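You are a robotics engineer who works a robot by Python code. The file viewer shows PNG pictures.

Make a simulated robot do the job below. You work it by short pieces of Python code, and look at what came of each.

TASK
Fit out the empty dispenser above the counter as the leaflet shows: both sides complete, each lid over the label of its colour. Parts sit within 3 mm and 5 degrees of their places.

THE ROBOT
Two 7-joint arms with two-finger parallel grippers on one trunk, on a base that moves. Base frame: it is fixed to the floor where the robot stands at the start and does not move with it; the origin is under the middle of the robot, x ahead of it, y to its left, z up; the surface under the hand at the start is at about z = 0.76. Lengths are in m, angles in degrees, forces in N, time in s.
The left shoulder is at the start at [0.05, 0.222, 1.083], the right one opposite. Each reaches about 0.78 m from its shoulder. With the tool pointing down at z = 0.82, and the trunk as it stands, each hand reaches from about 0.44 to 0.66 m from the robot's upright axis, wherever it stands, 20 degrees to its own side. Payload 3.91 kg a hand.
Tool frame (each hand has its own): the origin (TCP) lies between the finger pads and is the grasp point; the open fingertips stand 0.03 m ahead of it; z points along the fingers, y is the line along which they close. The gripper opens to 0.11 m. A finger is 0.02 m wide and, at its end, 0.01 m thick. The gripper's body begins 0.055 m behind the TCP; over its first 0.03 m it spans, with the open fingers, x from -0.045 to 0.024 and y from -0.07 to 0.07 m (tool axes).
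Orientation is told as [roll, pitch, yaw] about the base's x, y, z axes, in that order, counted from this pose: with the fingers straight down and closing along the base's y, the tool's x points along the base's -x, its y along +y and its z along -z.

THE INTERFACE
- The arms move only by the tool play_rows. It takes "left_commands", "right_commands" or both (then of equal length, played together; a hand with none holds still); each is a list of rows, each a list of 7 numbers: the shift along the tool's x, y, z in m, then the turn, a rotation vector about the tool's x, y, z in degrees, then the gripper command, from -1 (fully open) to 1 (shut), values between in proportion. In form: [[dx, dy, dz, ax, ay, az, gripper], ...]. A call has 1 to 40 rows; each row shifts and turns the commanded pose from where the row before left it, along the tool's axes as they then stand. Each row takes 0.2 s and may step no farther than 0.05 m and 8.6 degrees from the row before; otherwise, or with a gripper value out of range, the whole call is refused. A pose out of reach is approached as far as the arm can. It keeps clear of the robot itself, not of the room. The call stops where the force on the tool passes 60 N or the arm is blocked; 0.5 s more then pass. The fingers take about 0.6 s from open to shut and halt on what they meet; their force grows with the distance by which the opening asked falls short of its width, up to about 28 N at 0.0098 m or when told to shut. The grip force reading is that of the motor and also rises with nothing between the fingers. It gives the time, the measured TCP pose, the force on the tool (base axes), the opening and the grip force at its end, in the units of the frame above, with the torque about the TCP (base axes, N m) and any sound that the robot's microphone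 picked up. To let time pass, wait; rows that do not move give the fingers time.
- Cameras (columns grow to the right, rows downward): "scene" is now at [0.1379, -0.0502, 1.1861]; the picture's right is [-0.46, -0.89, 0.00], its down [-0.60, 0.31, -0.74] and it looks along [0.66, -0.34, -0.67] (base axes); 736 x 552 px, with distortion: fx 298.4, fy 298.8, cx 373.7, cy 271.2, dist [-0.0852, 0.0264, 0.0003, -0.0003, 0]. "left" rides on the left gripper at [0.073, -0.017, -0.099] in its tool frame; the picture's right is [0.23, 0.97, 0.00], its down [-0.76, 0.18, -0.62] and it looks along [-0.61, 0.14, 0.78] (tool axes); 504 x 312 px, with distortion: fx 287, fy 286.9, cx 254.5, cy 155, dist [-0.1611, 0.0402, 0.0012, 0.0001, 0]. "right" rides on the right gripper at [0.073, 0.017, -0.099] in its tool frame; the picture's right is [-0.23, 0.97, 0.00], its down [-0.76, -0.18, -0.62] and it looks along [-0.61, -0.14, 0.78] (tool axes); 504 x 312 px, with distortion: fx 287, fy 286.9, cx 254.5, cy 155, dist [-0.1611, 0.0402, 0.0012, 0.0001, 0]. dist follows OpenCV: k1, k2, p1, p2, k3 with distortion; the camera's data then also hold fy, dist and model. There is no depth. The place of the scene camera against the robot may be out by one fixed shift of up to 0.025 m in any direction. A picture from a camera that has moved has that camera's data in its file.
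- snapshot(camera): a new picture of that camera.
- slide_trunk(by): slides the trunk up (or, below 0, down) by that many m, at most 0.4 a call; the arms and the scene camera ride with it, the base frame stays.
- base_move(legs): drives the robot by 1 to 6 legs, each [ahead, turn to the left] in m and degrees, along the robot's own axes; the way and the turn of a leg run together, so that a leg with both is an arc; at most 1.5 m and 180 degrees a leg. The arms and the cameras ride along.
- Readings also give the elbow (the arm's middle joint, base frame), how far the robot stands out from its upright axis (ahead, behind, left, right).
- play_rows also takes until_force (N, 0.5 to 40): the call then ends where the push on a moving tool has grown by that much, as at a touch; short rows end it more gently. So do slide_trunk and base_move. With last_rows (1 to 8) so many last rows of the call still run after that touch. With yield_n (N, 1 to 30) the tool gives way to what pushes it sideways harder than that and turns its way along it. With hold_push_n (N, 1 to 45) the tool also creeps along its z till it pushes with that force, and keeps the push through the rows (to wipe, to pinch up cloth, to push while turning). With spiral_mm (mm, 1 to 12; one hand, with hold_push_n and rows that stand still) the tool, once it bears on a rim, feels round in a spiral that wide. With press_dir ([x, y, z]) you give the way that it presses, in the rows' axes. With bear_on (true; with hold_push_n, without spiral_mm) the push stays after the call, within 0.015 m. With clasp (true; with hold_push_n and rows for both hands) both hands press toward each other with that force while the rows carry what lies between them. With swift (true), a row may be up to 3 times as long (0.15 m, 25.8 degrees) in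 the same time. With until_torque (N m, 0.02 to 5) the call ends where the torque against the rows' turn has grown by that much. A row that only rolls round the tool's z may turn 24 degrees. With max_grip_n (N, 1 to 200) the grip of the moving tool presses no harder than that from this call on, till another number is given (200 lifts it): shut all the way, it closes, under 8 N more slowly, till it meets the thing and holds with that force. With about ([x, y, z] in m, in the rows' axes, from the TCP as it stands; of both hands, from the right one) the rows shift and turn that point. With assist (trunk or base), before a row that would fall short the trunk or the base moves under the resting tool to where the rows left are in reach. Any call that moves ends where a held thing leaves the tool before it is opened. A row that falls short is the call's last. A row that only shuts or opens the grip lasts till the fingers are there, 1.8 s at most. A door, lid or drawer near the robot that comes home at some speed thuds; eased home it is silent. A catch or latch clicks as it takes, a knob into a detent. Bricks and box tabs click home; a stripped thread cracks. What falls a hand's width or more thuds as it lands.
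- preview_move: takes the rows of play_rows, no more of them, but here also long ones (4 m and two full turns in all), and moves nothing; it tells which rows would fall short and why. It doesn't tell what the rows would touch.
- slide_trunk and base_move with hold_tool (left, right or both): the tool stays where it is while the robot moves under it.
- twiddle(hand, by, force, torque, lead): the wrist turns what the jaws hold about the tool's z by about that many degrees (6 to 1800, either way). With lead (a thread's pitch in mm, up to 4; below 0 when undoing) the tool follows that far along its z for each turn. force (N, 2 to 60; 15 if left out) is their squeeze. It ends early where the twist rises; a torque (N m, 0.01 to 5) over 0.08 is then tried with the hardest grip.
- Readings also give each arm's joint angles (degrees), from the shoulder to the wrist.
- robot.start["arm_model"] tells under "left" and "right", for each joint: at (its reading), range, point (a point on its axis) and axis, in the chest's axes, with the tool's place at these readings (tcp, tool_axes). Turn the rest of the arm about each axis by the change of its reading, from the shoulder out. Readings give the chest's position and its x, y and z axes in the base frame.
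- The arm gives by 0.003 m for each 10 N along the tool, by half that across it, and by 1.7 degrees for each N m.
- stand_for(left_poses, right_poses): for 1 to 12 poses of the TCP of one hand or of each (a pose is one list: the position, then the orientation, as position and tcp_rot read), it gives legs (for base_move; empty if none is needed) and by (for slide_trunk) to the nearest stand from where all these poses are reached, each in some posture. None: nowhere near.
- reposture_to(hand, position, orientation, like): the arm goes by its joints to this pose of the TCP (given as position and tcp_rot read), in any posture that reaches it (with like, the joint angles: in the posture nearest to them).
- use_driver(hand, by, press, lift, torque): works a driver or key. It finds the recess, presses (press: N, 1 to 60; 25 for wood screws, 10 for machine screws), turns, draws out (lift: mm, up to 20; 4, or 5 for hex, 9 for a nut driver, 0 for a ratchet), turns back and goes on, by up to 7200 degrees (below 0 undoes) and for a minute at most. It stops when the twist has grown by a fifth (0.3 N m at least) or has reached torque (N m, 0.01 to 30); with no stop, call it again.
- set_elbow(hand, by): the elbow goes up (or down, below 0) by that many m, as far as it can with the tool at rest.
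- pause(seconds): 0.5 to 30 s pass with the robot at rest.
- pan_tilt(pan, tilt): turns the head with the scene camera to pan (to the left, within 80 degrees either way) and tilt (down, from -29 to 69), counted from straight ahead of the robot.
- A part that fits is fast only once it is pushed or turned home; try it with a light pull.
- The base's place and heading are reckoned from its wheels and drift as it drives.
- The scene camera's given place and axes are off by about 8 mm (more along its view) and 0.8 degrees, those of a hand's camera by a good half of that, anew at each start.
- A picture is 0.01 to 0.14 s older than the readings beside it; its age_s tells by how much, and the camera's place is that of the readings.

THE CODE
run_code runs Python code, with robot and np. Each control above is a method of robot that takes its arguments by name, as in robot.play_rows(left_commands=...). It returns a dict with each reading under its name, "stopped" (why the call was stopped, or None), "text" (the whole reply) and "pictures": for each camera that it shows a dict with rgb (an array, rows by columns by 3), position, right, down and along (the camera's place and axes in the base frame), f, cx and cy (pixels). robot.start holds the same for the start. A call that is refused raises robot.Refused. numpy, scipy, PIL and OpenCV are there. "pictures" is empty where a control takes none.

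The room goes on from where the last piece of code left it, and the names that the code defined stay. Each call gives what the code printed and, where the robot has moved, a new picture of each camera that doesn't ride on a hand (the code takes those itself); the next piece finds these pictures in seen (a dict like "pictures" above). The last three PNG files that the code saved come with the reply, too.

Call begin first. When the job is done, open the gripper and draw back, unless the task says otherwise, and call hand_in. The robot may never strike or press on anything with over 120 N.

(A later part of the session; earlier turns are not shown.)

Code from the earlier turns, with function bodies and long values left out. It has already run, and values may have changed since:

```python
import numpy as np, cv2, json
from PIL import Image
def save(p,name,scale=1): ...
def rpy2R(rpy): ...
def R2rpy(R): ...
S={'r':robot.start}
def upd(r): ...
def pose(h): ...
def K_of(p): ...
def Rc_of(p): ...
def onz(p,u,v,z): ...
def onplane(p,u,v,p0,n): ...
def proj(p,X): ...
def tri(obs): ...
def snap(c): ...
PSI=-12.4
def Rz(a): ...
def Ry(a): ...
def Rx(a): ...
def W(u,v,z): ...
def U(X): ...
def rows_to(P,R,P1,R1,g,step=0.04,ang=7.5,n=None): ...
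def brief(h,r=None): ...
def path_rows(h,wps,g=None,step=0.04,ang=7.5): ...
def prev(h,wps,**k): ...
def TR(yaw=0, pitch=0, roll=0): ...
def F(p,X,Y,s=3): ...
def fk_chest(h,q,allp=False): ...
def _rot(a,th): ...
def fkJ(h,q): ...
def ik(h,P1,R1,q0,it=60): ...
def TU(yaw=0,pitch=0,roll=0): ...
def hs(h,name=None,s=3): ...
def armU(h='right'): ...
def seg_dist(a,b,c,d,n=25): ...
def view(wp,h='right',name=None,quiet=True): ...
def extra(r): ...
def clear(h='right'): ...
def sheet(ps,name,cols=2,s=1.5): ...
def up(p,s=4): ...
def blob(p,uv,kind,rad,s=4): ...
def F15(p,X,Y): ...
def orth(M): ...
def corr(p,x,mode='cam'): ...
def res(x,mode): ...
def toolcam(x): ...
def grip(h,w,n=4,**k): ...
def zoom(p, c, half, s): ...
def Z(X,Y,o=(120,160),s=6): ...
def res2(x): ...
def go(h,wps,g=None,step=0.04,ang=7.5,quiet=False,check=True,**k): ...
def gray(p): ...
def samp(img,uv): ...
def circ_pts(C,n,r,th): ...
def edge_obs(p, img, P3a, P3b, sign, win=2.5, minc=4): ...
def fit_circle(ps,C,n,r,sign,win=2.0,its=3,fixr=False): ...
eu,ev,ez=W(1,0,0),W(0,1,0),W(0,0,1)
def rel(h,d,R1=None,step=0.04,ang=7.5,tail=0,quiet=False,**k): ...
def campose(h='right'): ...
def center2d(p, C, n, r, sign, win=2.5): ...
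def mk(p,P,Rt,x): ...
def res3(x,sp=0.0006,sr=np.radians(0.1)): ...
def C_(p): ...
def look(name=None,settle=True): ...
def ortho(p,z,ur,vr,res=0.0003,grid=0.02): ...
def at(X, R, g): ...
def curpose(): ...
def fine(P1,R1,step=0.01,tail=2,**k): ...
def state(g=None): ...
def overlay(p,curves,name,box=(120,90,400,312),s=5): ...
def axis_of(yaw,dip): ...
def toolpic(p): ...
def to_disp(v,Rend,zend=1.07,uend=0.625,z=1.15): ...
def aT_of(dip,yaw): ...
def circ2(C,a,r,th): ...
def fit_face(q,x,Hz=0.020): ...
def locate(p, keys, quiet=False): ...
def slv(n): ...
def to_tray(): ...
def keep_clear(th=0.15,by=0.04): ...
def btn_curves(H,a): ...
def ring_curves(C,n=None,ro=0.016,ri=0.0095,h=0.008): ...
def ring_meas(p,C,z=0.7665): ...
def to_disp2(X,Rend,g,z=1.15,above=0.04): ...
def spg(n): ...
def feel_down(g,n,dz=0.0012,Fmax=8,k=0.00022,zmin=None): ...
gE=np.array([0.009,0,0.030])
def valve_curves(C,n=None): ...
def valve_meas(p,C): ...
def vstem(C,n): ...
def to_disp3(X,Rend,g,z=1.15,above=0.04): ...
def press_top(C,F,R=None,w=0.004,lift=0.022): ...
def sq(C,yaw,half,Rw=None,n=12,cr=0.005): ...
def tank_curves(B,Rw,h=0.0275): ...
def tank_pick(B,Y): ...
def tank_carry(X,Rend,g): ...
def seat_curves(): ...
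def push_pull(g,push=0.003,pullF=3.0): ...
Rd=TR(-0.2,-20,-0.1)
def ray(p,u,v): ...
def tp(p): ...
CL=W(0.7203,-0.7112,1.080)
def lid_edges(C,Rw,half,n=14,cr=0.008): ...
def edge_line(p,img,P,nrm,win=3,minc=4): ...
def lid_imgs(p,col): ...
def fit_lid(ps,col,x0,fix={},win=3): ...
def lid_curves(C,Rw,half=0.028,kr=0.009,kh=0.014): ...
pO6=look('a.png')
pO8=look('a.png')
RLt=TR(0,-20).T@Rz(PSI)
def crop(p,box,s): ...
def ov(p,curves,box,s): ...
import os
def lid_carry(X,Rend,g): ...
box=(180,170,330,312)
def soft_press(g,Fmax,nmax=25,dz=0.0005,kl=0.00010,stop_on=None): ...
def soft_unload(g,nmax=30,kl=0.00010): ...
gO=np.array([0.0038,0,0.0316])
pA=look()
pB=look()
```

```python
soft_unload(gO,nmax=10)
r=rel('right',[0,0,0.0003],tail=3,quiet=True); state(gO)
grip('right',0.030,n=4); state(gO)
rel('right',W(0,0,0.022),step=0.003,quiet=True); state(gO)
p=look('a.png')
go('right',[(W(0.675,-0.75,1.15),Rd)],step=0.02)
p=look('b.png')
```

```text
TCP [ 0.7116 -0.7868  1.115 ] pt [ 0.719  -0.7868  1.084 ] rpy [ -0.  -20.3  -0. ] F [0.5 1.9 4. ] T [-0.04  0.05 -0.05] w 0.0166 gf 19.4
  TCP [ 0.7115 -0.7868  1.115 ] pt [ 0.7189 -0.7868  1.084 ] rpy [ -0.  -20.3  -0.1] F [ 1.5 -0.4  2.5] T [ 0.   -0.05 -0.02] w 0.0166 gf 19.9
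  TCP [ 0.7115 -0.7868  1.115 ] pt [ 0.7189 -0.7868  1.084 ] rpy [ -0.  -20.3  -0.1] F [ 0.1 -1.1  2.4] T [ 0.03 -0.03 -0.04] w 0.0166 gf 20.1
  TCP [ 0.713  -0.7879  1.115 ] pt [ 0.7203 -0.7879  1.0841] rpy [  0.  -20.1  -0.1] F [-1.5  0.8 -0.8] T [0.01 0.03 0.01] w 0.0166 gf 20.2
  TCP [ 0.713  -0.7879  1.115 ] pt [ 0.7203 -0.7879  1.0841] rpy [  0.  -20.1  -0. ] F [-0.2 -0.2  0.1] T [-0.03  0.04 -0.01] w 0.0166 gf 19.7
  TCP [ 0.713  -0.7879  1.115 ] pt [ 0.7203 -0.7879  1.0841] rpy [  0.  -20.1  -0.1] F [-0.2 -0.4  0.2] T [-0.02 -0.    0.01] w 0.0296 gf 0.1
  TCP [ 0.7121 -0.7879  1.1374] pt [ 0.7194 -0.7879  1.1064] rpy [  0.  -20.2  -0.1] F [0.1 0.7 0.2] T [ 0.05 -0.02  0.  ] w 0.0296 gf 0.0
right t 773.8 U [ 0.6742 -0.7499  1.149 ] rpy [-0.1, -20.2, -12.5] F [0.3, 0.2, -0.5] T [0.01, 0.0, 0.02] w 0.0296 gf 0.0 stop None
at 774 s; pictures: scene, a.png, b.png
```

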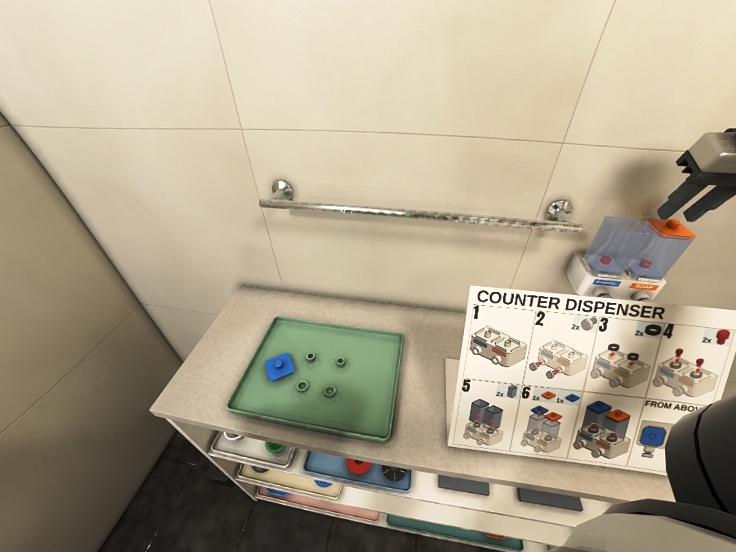

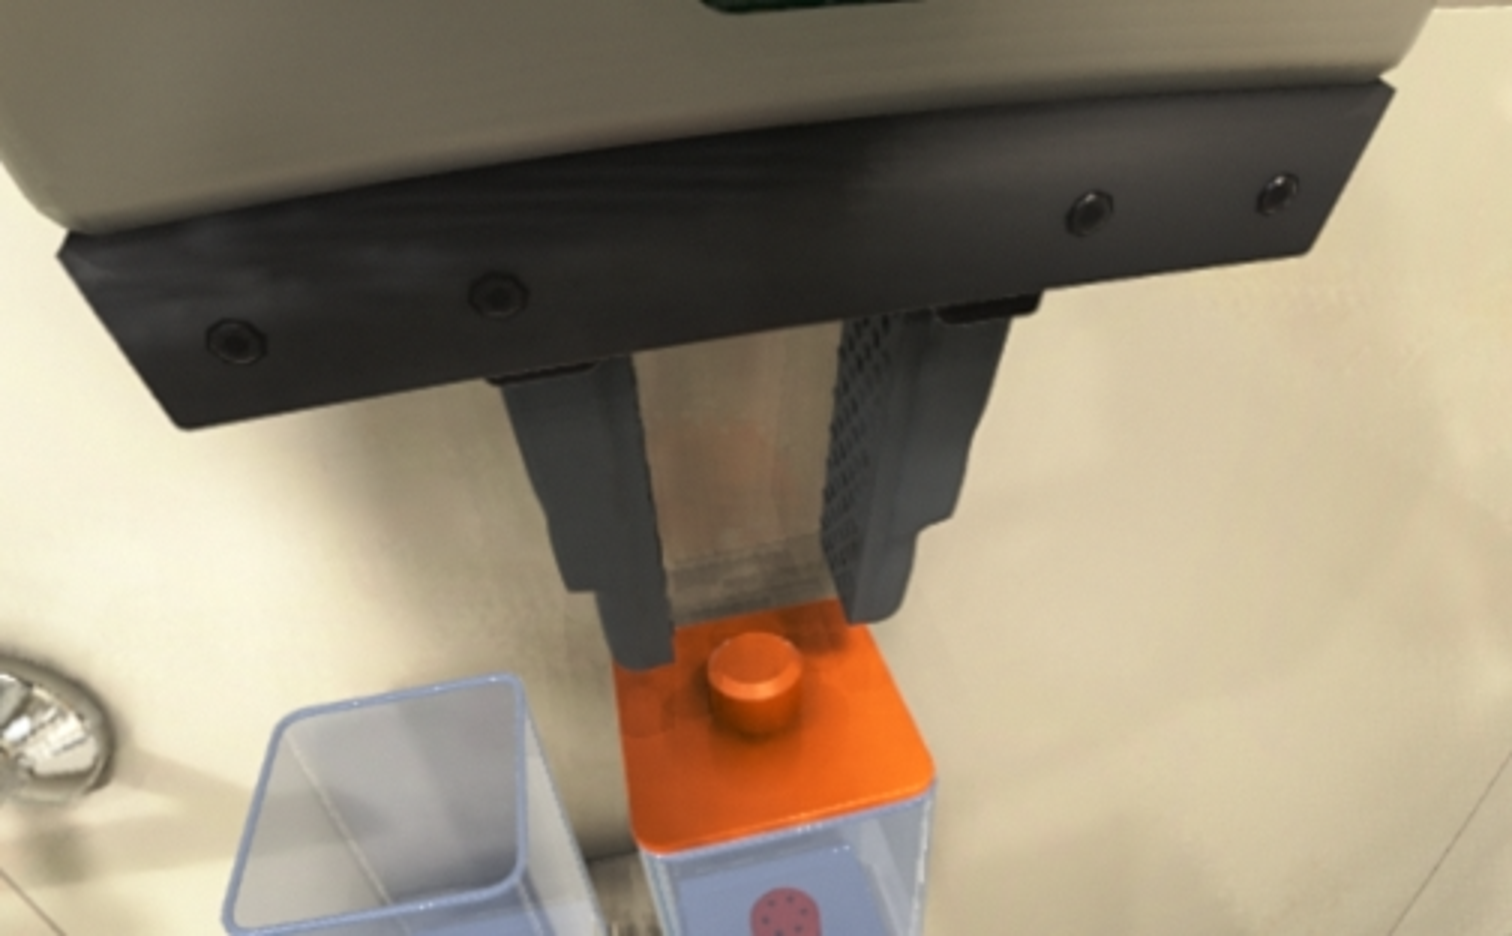

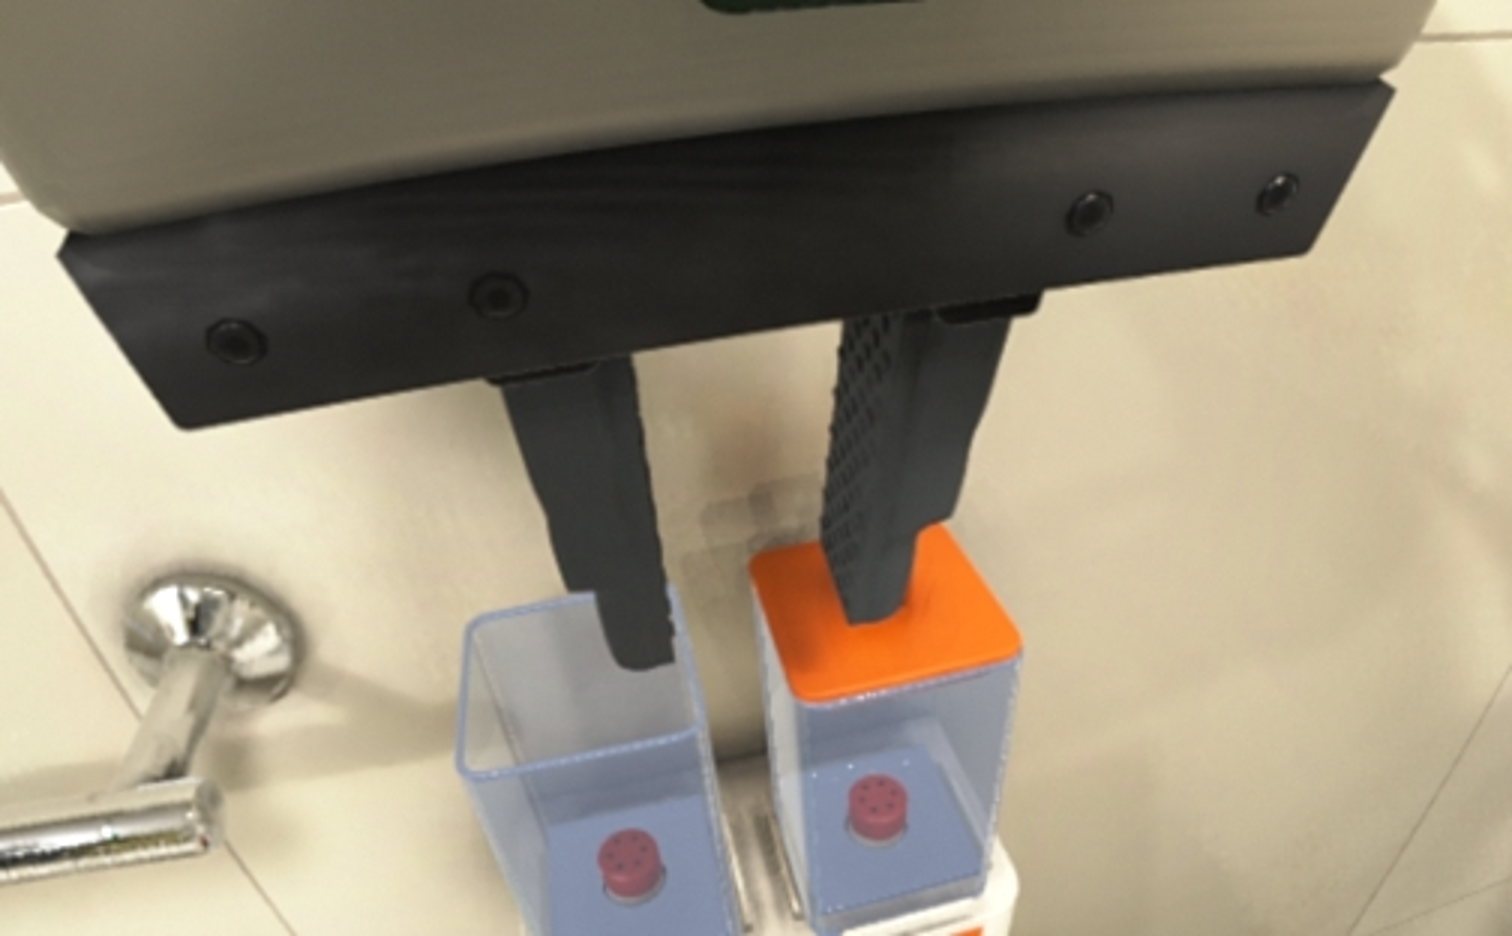

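```python
go('right',[(W(0.62,-0.72,1.17),TR(0,-15))],quiet=True)
to_tray()
grip('right',0.075,n=2)
yB=37; RB=TR(yB,-20); fB=Rz(PSI+yB)[:,0]; CB=W(0.521,-0.064,0.7745)
go('right',[(W(0.53,-0.16,1.0),TR(20,-20)),(CB-fB*0.005+ez*0.115,RB)]); clear()
pB1=look(); state()
go('right',[(CB-fB*0.035+ez*0.07,RB)],step=0.02); clear()
pB2=look('a.png'); state()
Image.fromarray(np.hstack([ortho(q,0.7745,(0.475,0.57),(-0.11,-0.018),res=0.00013,grid=0.01) for q in (pB1,pB2)])).save('b.png')
```

```text
right t 778.1 U [ 0.5585 -0.2767  1.1227] rpy [0.2, -9.9, -12.2] F [0.0, -0.1, -1.2] T [0.0, 0.0, -0.03] w 0.0296 gf 0.1 stop None
  q [83.5, 58.6, -68.2, 109.9, 82.1, -107.0, 92.1] elbow [ 0.531 -0.554  1.228] {'top': 0.208, 'side': 0.236, 'rail': 0.224}
  q [107.1, 60.3, -97.5, 110.0, 90.6, -94.5, 92.8] elbow [ 0.525 -0.565  1.286] {'top': 0.266, 'side': 0.277, 'rail': 0.272}
right t 782.4 U [ 0.5178 -0.0689  0.8871] rpy [-0.3, -19.7, 24.7] F [0.3, 0.3, -0.6] T [0.05, -0.03, -0.02] w 0.0752 gf 0.1 stop None
  q [80.1, 21.4, -108.9, 76.8, 64.8, -59.6, 74.7] elbow [ 0.501 -0.368  1.184] {'top': 0.186, 'side': 0.186, 'rail': 0.214}
  TCP [ 0.5168 -0.069   0.8869] pt None rpy [ -0.1 -19.7  36.9] F [-0.6 -0.4 -0.1] T [0.03 0.02 0.02] w 0.0752 gf 0.1
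right t 783.9 U [ 0.4946 -0.0851  0.8457] rpy [0.1, -20.4, 24.4] F [0.8, -0.3, 0.4] T [0.01, -0.01, 0.02] w 0.0752 gf 0.0 stop None
  q [75.3, 21.5, -110.6, 79.5, 57.2, -57.3, 82.0] elbow [ 0.497 -0.373  1.161] {'top': 0.166, 'side': 0.166, 'rail': 0.213}
  TCP [ 0.4941 -0.0848  0.8454] pt None rpy [  0.  -20.4  36.9] F [-0.1  0.1  0.2] T [-0.02  0.04  0.  ] w 0.0752 gf 0.1
at 784 s; pictures: scene, a.png, b.png
```

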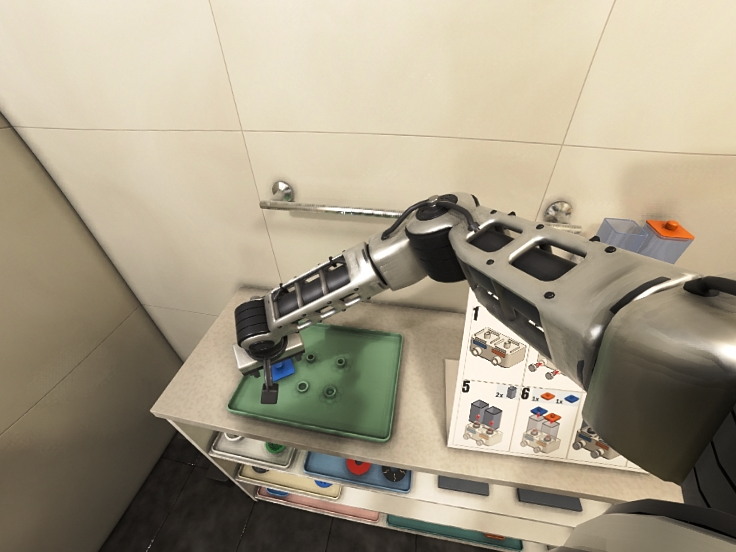

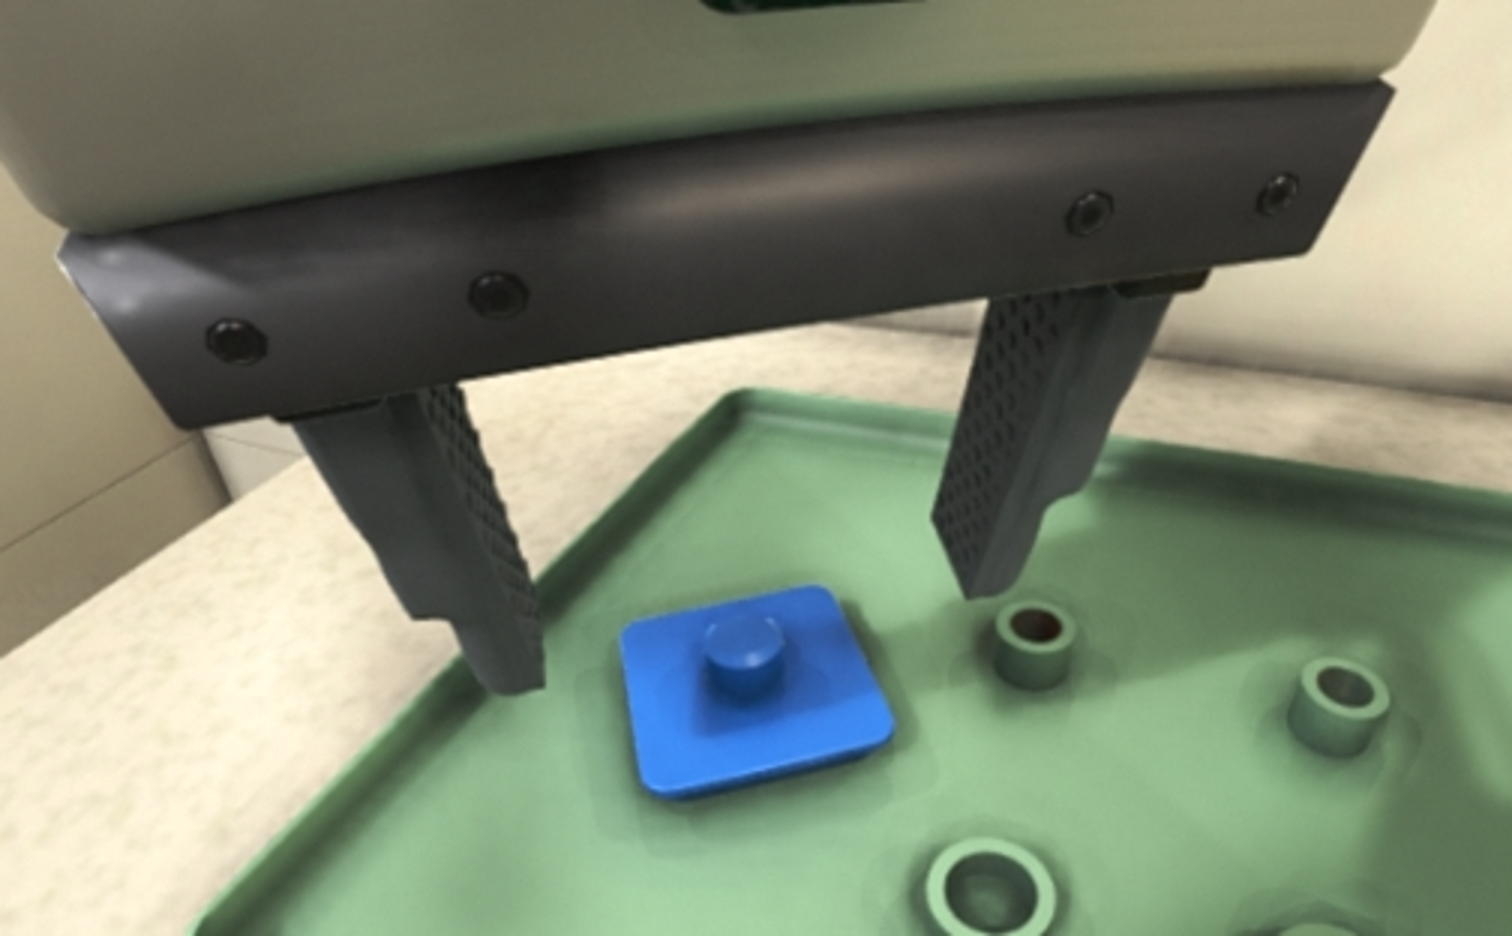

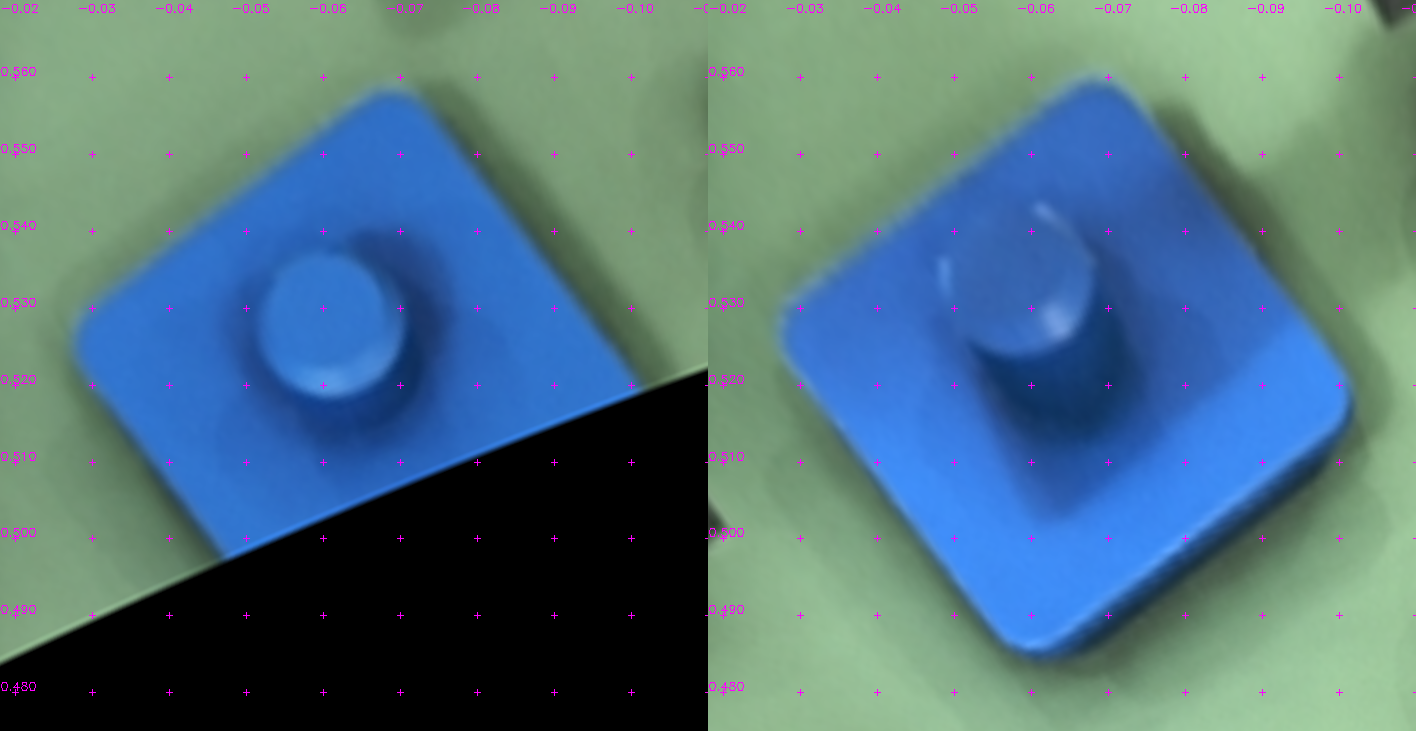

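```python
xB=fit_lid([pB1,pB2],'b',[0.5215,-0.0645,0.7745,37,0.0284],fix={2:0.7745})
yB=xB[3]-0.15; RB=TR(yB,-20); fB=Rz(PSI+yB)[:,0]; CB=W(*xB[:3])
grip('right',0.032,n=3)
XE=CB-fB*0.0056
go('right',[(at(XE+ez*0.028,RB,gE),RB)],step=0.015); clear()
fine(at(XE+ez*0.018,RB,gE),RB,step=0.004); state(gE)
fine(at(XE+ez*0.005,RB,gE),RB,step=0.003,tail=1,until_force=3); state(gE); clear()
r=rel('right',[0,0,-0.009],step=0.001,until_force=2,quiet=True); state(gE)
rel('right',[0,0,0.0015],tail=3,quiet=True); state(gE)
pB3=look('a.png'); state(gE)
box=(190,170,325,270)
Image.fromarray(np.hstack([ov(toolpic(q),lid_curves(np.array([0.004,0,0.0328]),RLt,0.028,0.0085,0.013),box,5) for q in (pO6,pB3)])).save('b.png'); os.remove('_t.png')
```

```text
lid [ 0.5222 -0.0643  0.7745 37.7231  0.0281] rms 0.48 94
right t 787.5 U [ 0.5169 -0.0668  0.8335] rpy [0.2, -20.0, 25.2] F [-0.6, -0.1, 0.1] T [0.01, -0.01, 0.01] w 0.0318 gf 0.1 stop None
  q [74.1, 17.8, -110.8, 68.9, 61.8, -53.3, 74.4] elbow [ 0.487 -0.357  1.155] {'top': 0.172, 'side': 0.172, 'rail': 0.214}
  TCP [ 0.5154 -0.0699  0.8236] pt [ 0.5168 -0.0687  0.7923] rpy [  0.1 -20.1  37.6] F [-0.4 -0.5 -0.2] T [-0.05 -0.02 -0.01] w 0.0318 gf 0.1
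  TCP [ 0.5165 -0.0681  0.8112] pt [ 0.518  -0.0672  0.7799] rpy [ -0.4 -19.9  37.9] F [ 0.6 -0.4 -0.1] T [-0.    0.02  0.02] w 0.0318 gf 0.0
  q [71.1, 16.1, -110.9, 64.5, 61.0, -51.4, 73.2] elbow [ 0.479 -0.353  1.14 ] {'top': 0.168, 'side': 0.168, 'rail': 0.217}
["stopped in row 8 (right hand): the force on the tool changed by as much as was asked; the commanded pose now lies on the row's line, as far along as the tool got"]
  TCP [ 0.5169 -0.0695  0.8068] pt [ 0.5184 -0.0685  0.7755] rpy [ -0.3 -19.9  37.8] F [-0.6  0.2  1.3] T [0.02 0.02 0.  ] w 0.0318 gf 0.1
  TCP [ 0.5168 -0.0687  0.8069] pt [ 0.5183 -0.0678  0.7756] rpy [ -0.4 -19.9  37.8] F [0.6 0.  0.5] T [-0.02  0.01 -0.01] w 0.0318 gf 0.1
  TCP [ 0.5168 -0.0687  0.8069] pt [ 0.5183 -0.0678  0.7756] rpy [ -0.4 -19.9  37.8] F [ 0.3 -0.1 -0.7] T [-0.02 -0.    0.02] w 0.0318 gf 0.0
at 793 s; pictures: scene, a.png, b.png
```

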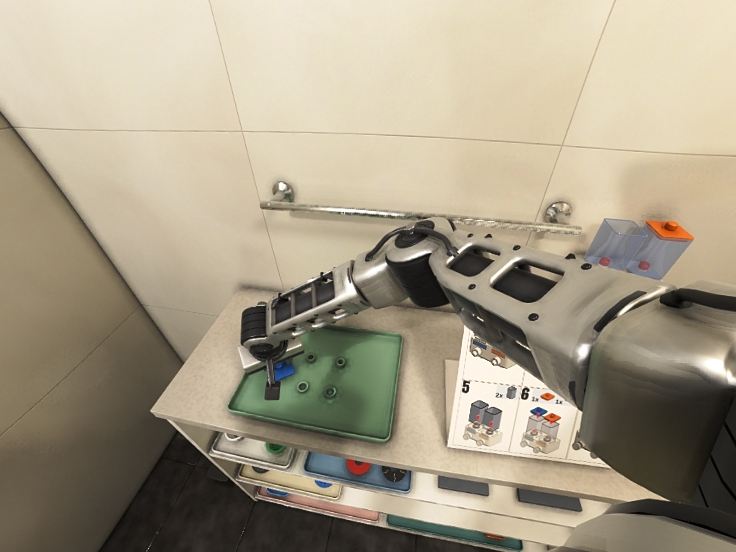

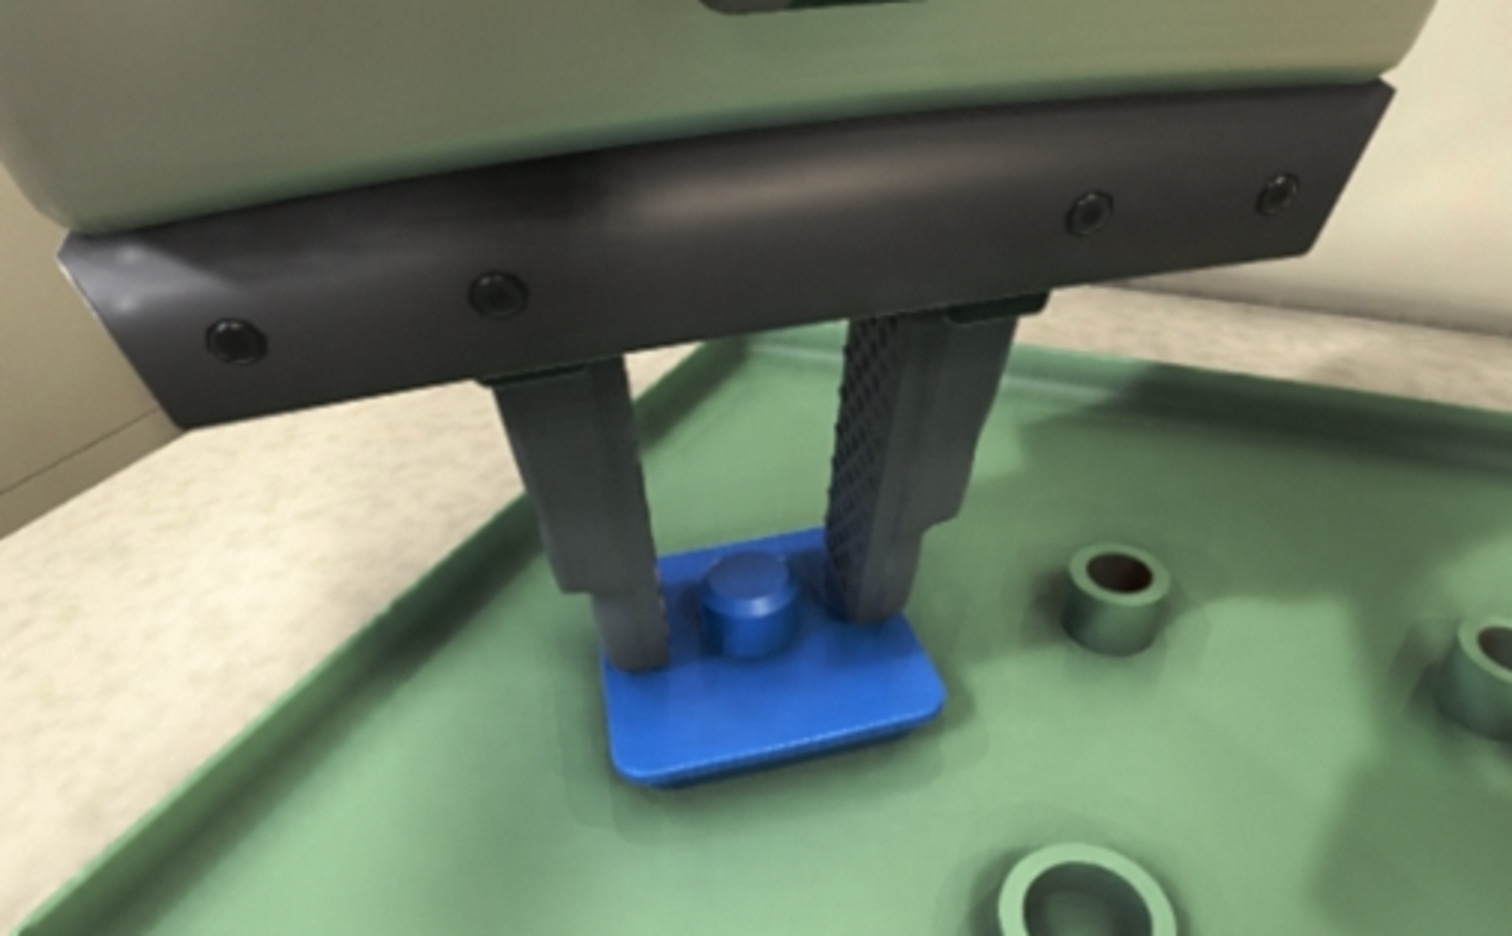

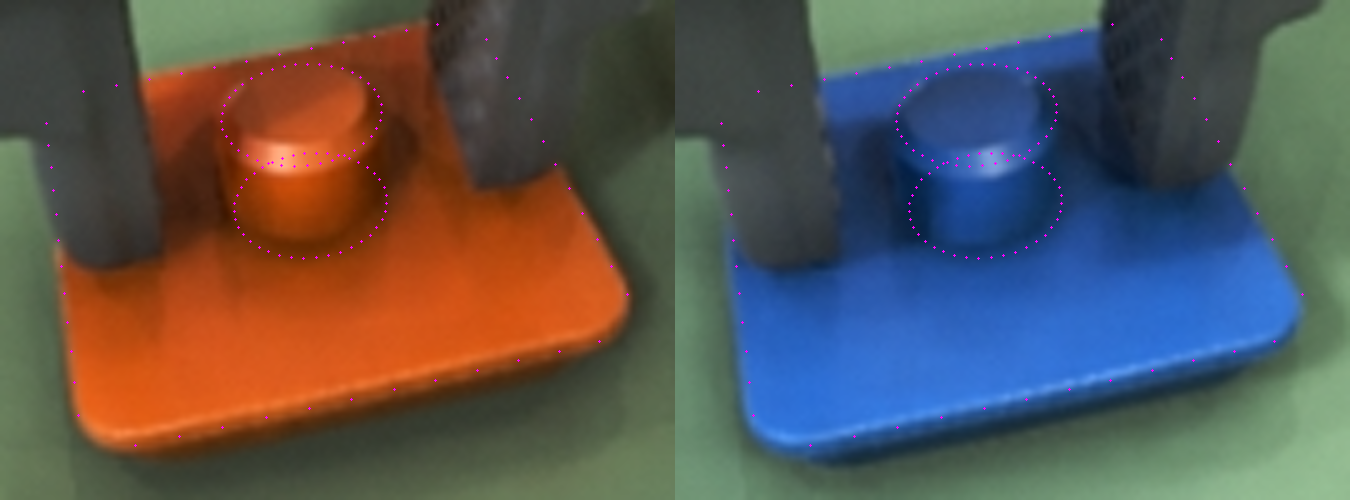

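```python
grip('right',0.0,n=1,max_grip_n=22); state(gE)
rel('right',[0,0,0.03],step=0.005,quiet=True); rel('right',W(0,-0.01,0.05),step=0.015,quiet=True); state(gE); clear()
pB4=look()
gB=np.array([0.0044,0.0,0.0332])
Image.fromarray(np.hstack([ov(toolpic(q),lid_curves(gB,RLt,0.028,0.0085,0.013),box,5) for q in (pO8,pB4)])).save('a.png'); os.remove('_t.png')
a=crop(pO8,box,9).astype(float); b=crop(pB4,box,9).astype(float)
ma=(a[...,0]-a[...,2])>70; mb=(b[...,2]-b[...,0])>45
Image.fromarray((np.dstack([ma,ma&mb,mb])*255).astype(np.uint8)).save('b.png')
```

```text
TCP [ 0.5169 -0.0687  0.8068] pt [ 0.5184 -0.0678  0.7755] rpy [ -0.4 -19.9  37.8] F [-0.6 -0.1  0.3] T [ 0.01 -0.03  0.02] w 0.0165 gf 19.5
  TCP [ 0.5186 -0.0789  0.888 ] pt [ 0.5201 -0.078   0.8568] rpy [ -0.4 -19.8  37.7] F [-0.8  0.8 -0.8] T [-0.02 -0.    0.01] w 0.0167 gf 19.8
  q [80.4, 23.4, -108.8, 79.6, 63.8, -59.9, 75.1] elbow [ 0.506 -0.377  1.185] {'top': 0.181, 'side': 0.181, 'rail': 0.211}
at 798 s; pictures: scene, a.png, b.png
```

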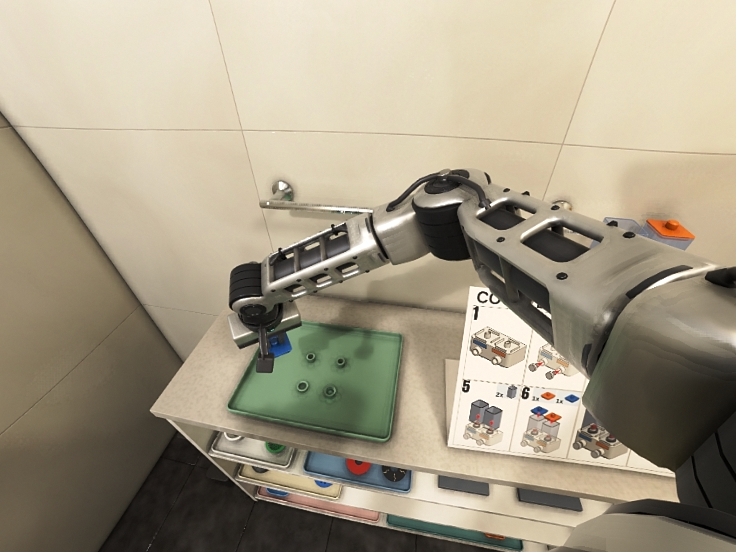

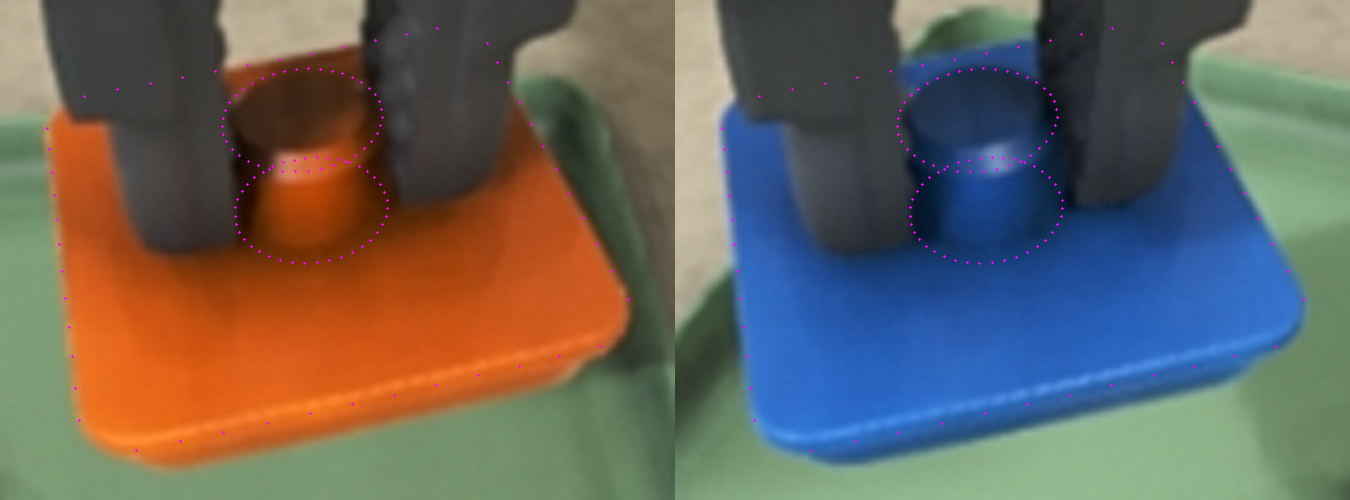

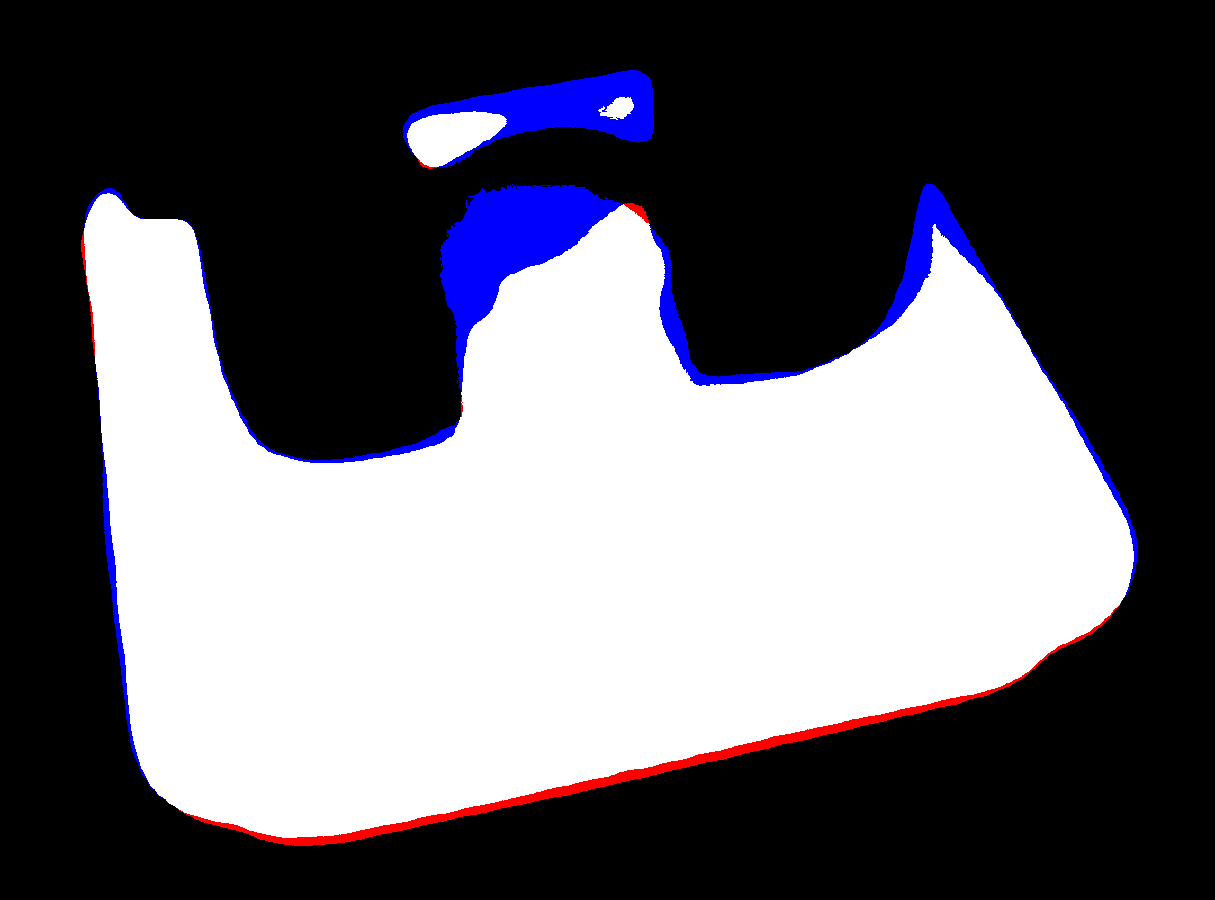

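```python
gB=np.array([0.0041,0,0.0326])
Rl=TR(-0.2,-20.0,-0.05)
go('right',[(W(0.55,-0.17,0.97),TR(15,-20))],quiet=True); clear()
lid_carry(CL+ez*0.04,Rl,gB); state(gB)
fine(at(CL+ez*0.022,Rl,gB),Rl,step=0.004); state(gB)
p=look(); d=CL-(p['TP']+p['TR']@gB); d[2]=1.0935-(p['TP']+p['TR']@gB)[2]; print(U(d))
rel('right',d,step=0.002,tail=2,quiet=True,until_force=3); state(gB)
p=look('a.png'); state(gB); Lc=p['TP']+p['TR']@gB; print(U(Lc))
overlay(p,[sq(np.array([Lc[0],Lc[1],1.080]),-0.2,0.0272)]+lid_curves(Lc,p['TR']@RLt)[:1],'b.png',box=(170,170,350,300),s=8)
```

```text
q [88.5, 40.7, -105.6, 99.9, 65.4, -74.7, 95.2] elbow [ 0.533 -0.459  1.232] {'top': 0.198, 'side': 0.198, 'rail': 0.218}
  q [113.2, 67.9, -93.4, 109.1, 83.9, -102.4, 82.2] elbow [ 0.511 -0.605  1.292] {'top': 0.276, 'side': 0.31, 'rail': 0.285}
  q [96.7, 110.2, -76.7, 81.9, 79.7, -89.6, 14.4] elbow [ 0.378 -0.762  1.239] {'top': 0.268, 'side': 0.399, 'rail': 0.279}
  TCP [ 0.7116 -0.711   1.1514] pt [ 0.719  -0.711   1.1193] rpy [  0.1 -20.1  -0.4] F [-0.1 -0.2 -0.3] T [-0.04 -0.02  0.  ] w 0.0167 gf 19.8
  TCP [ 0.7124 -0.7133  1.1343] pt [ 0.7197 -0.7132  1.1022] rpy [  0.2 -20.1  -0.5] F [ 0.8 -0.9 -0.5] T [ 0.01 -0.02 -0.01] w 0.0167 gf 19.5
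[ 0.0006  0.0021 -0.0088]
  TCP [ 0.7141 -0.7104  1.1249] pt [ 0.7215 -0.7104  1.0929] rpy [  0.2 -20.1  -0.4] F [-0.5  0.7 -0.1] T [ 0.01 -0.03  0.02] w 0.0167 gf 19.7
  TCP [ 0.7141 -0.7105  1.125 ] pt [ 0.7215 -0.7105  1.0929] rpy [  0.2 -20.1  -0.4] F [-0.4  0.5 -1. ] T [-0.    0.01  0.01] w 0.0167 gf 19.9
[ 0.7215 -0.7105  1.0929]
at 809 s; pictures: scene, a.png, b.png
```

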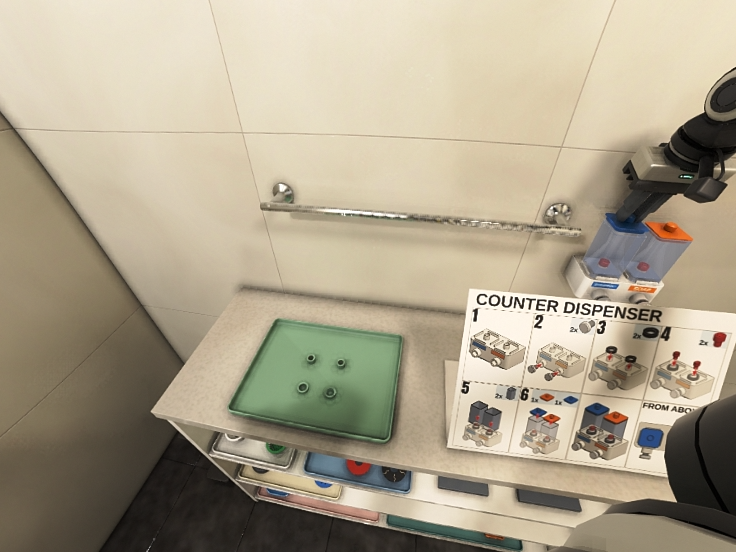

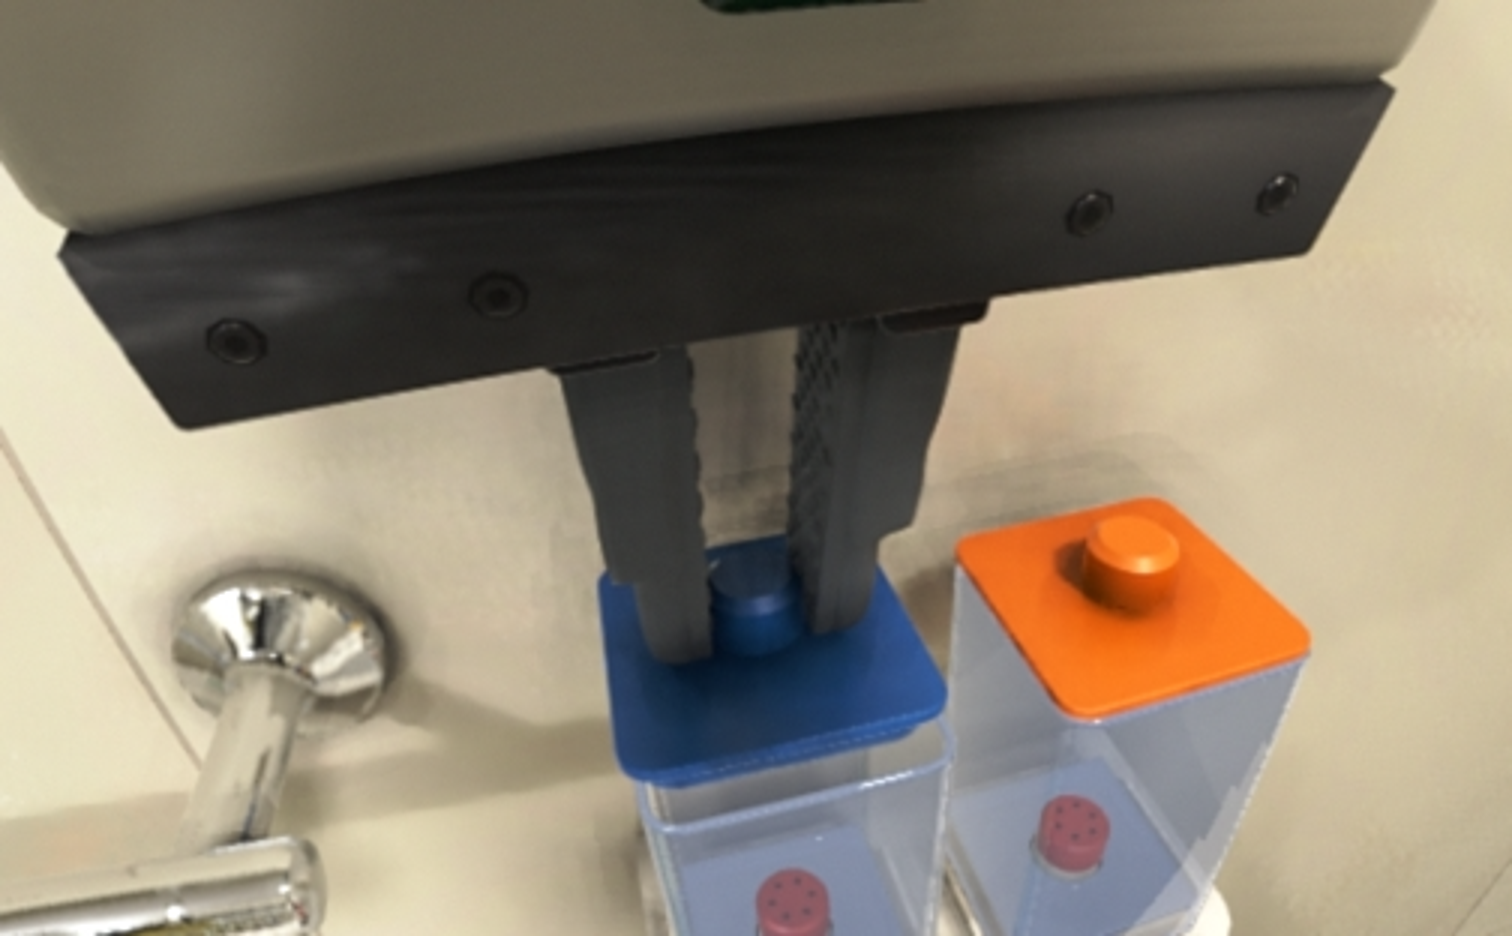

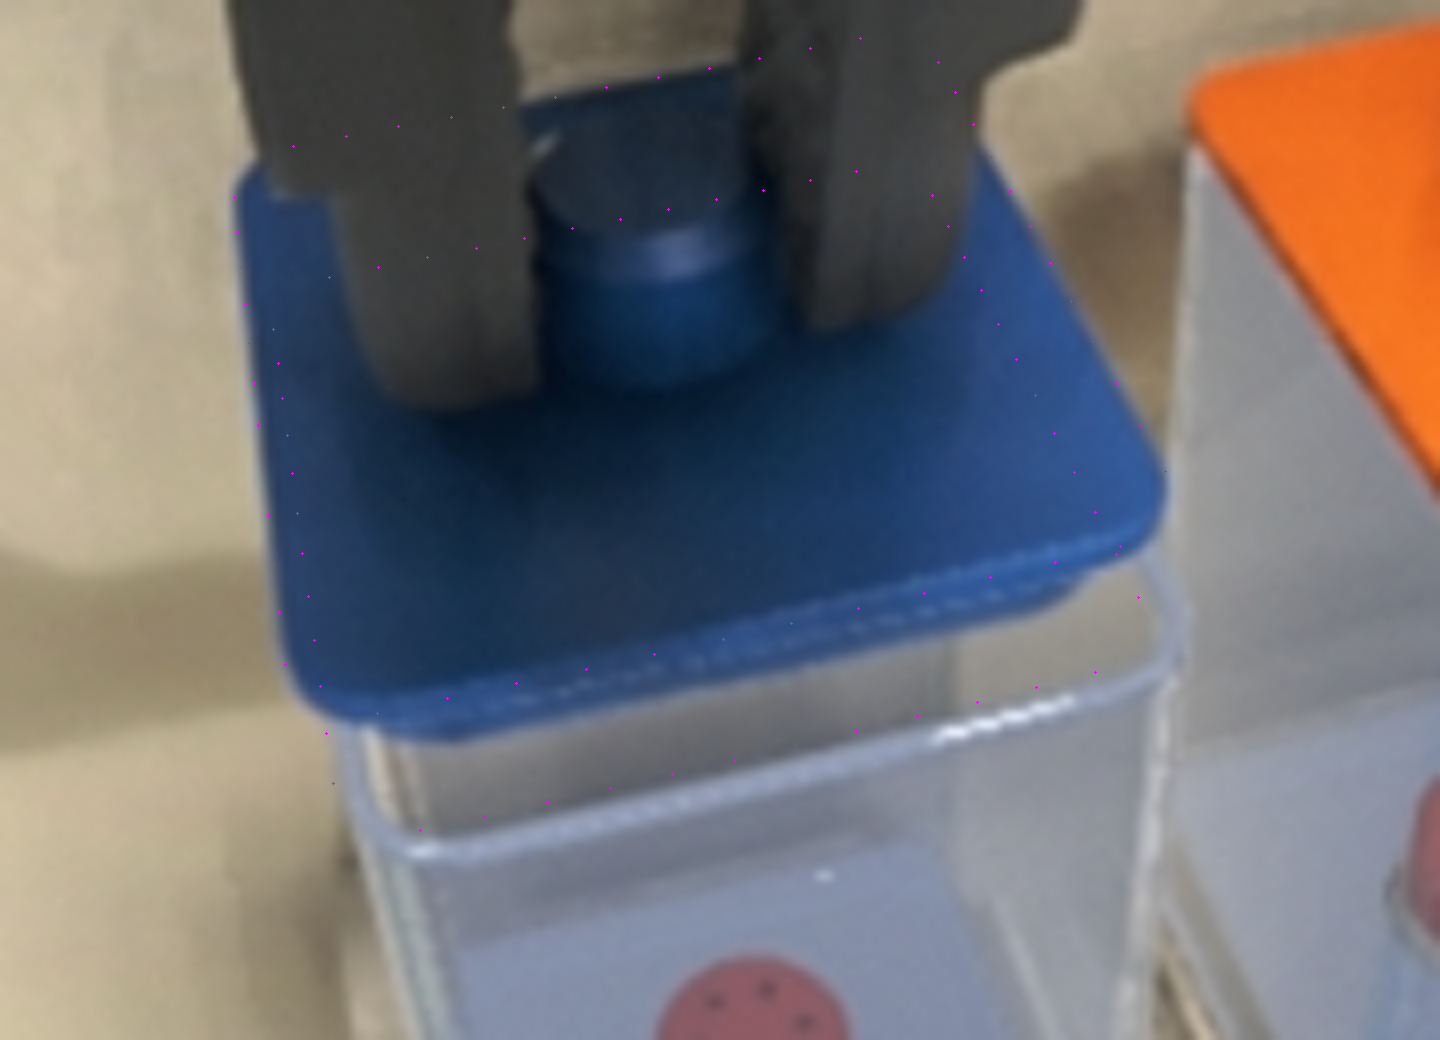

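```python
rel('right',W(-0.0014,-0.0014,0),step=0.001,tail=3,quiet=True); state(gB)
p=look(); state(gB); Lc=p['TP']+p['TR']@gB; print(U(Lc))
overlay(p,[sq(np.array([Lc[0],Lc[1],1.080]),-0.2,0.0272)]+lid_curves(Lc,p['TR']@RLt)[:1],'b.png',box=(170,170,350,300),s=8)
```

```text
TCP [ 0.713  -0.712   1.1256] pt [ 0.7204 -0.7119  1.0936] rpy [  0.2 -20.1  -0.5] F [ 0.2  0.8 -1.5] T [ 0.01  0.   -0.02] w 0.0167 gf 19.6
  TCP [ 0.7131 -0.7118  1.1256] pt [ 0.7204 -0.7118  1.0936] rpy [  0.2 -20.1  -0.5] F [-0.3 -0.3  0.1] T [0.   0.   0.02] w 0.0167 gf 19.0
[ 0.7204 -0.7118  1.0936]
at 810 s; pictures: scene, b.png
```

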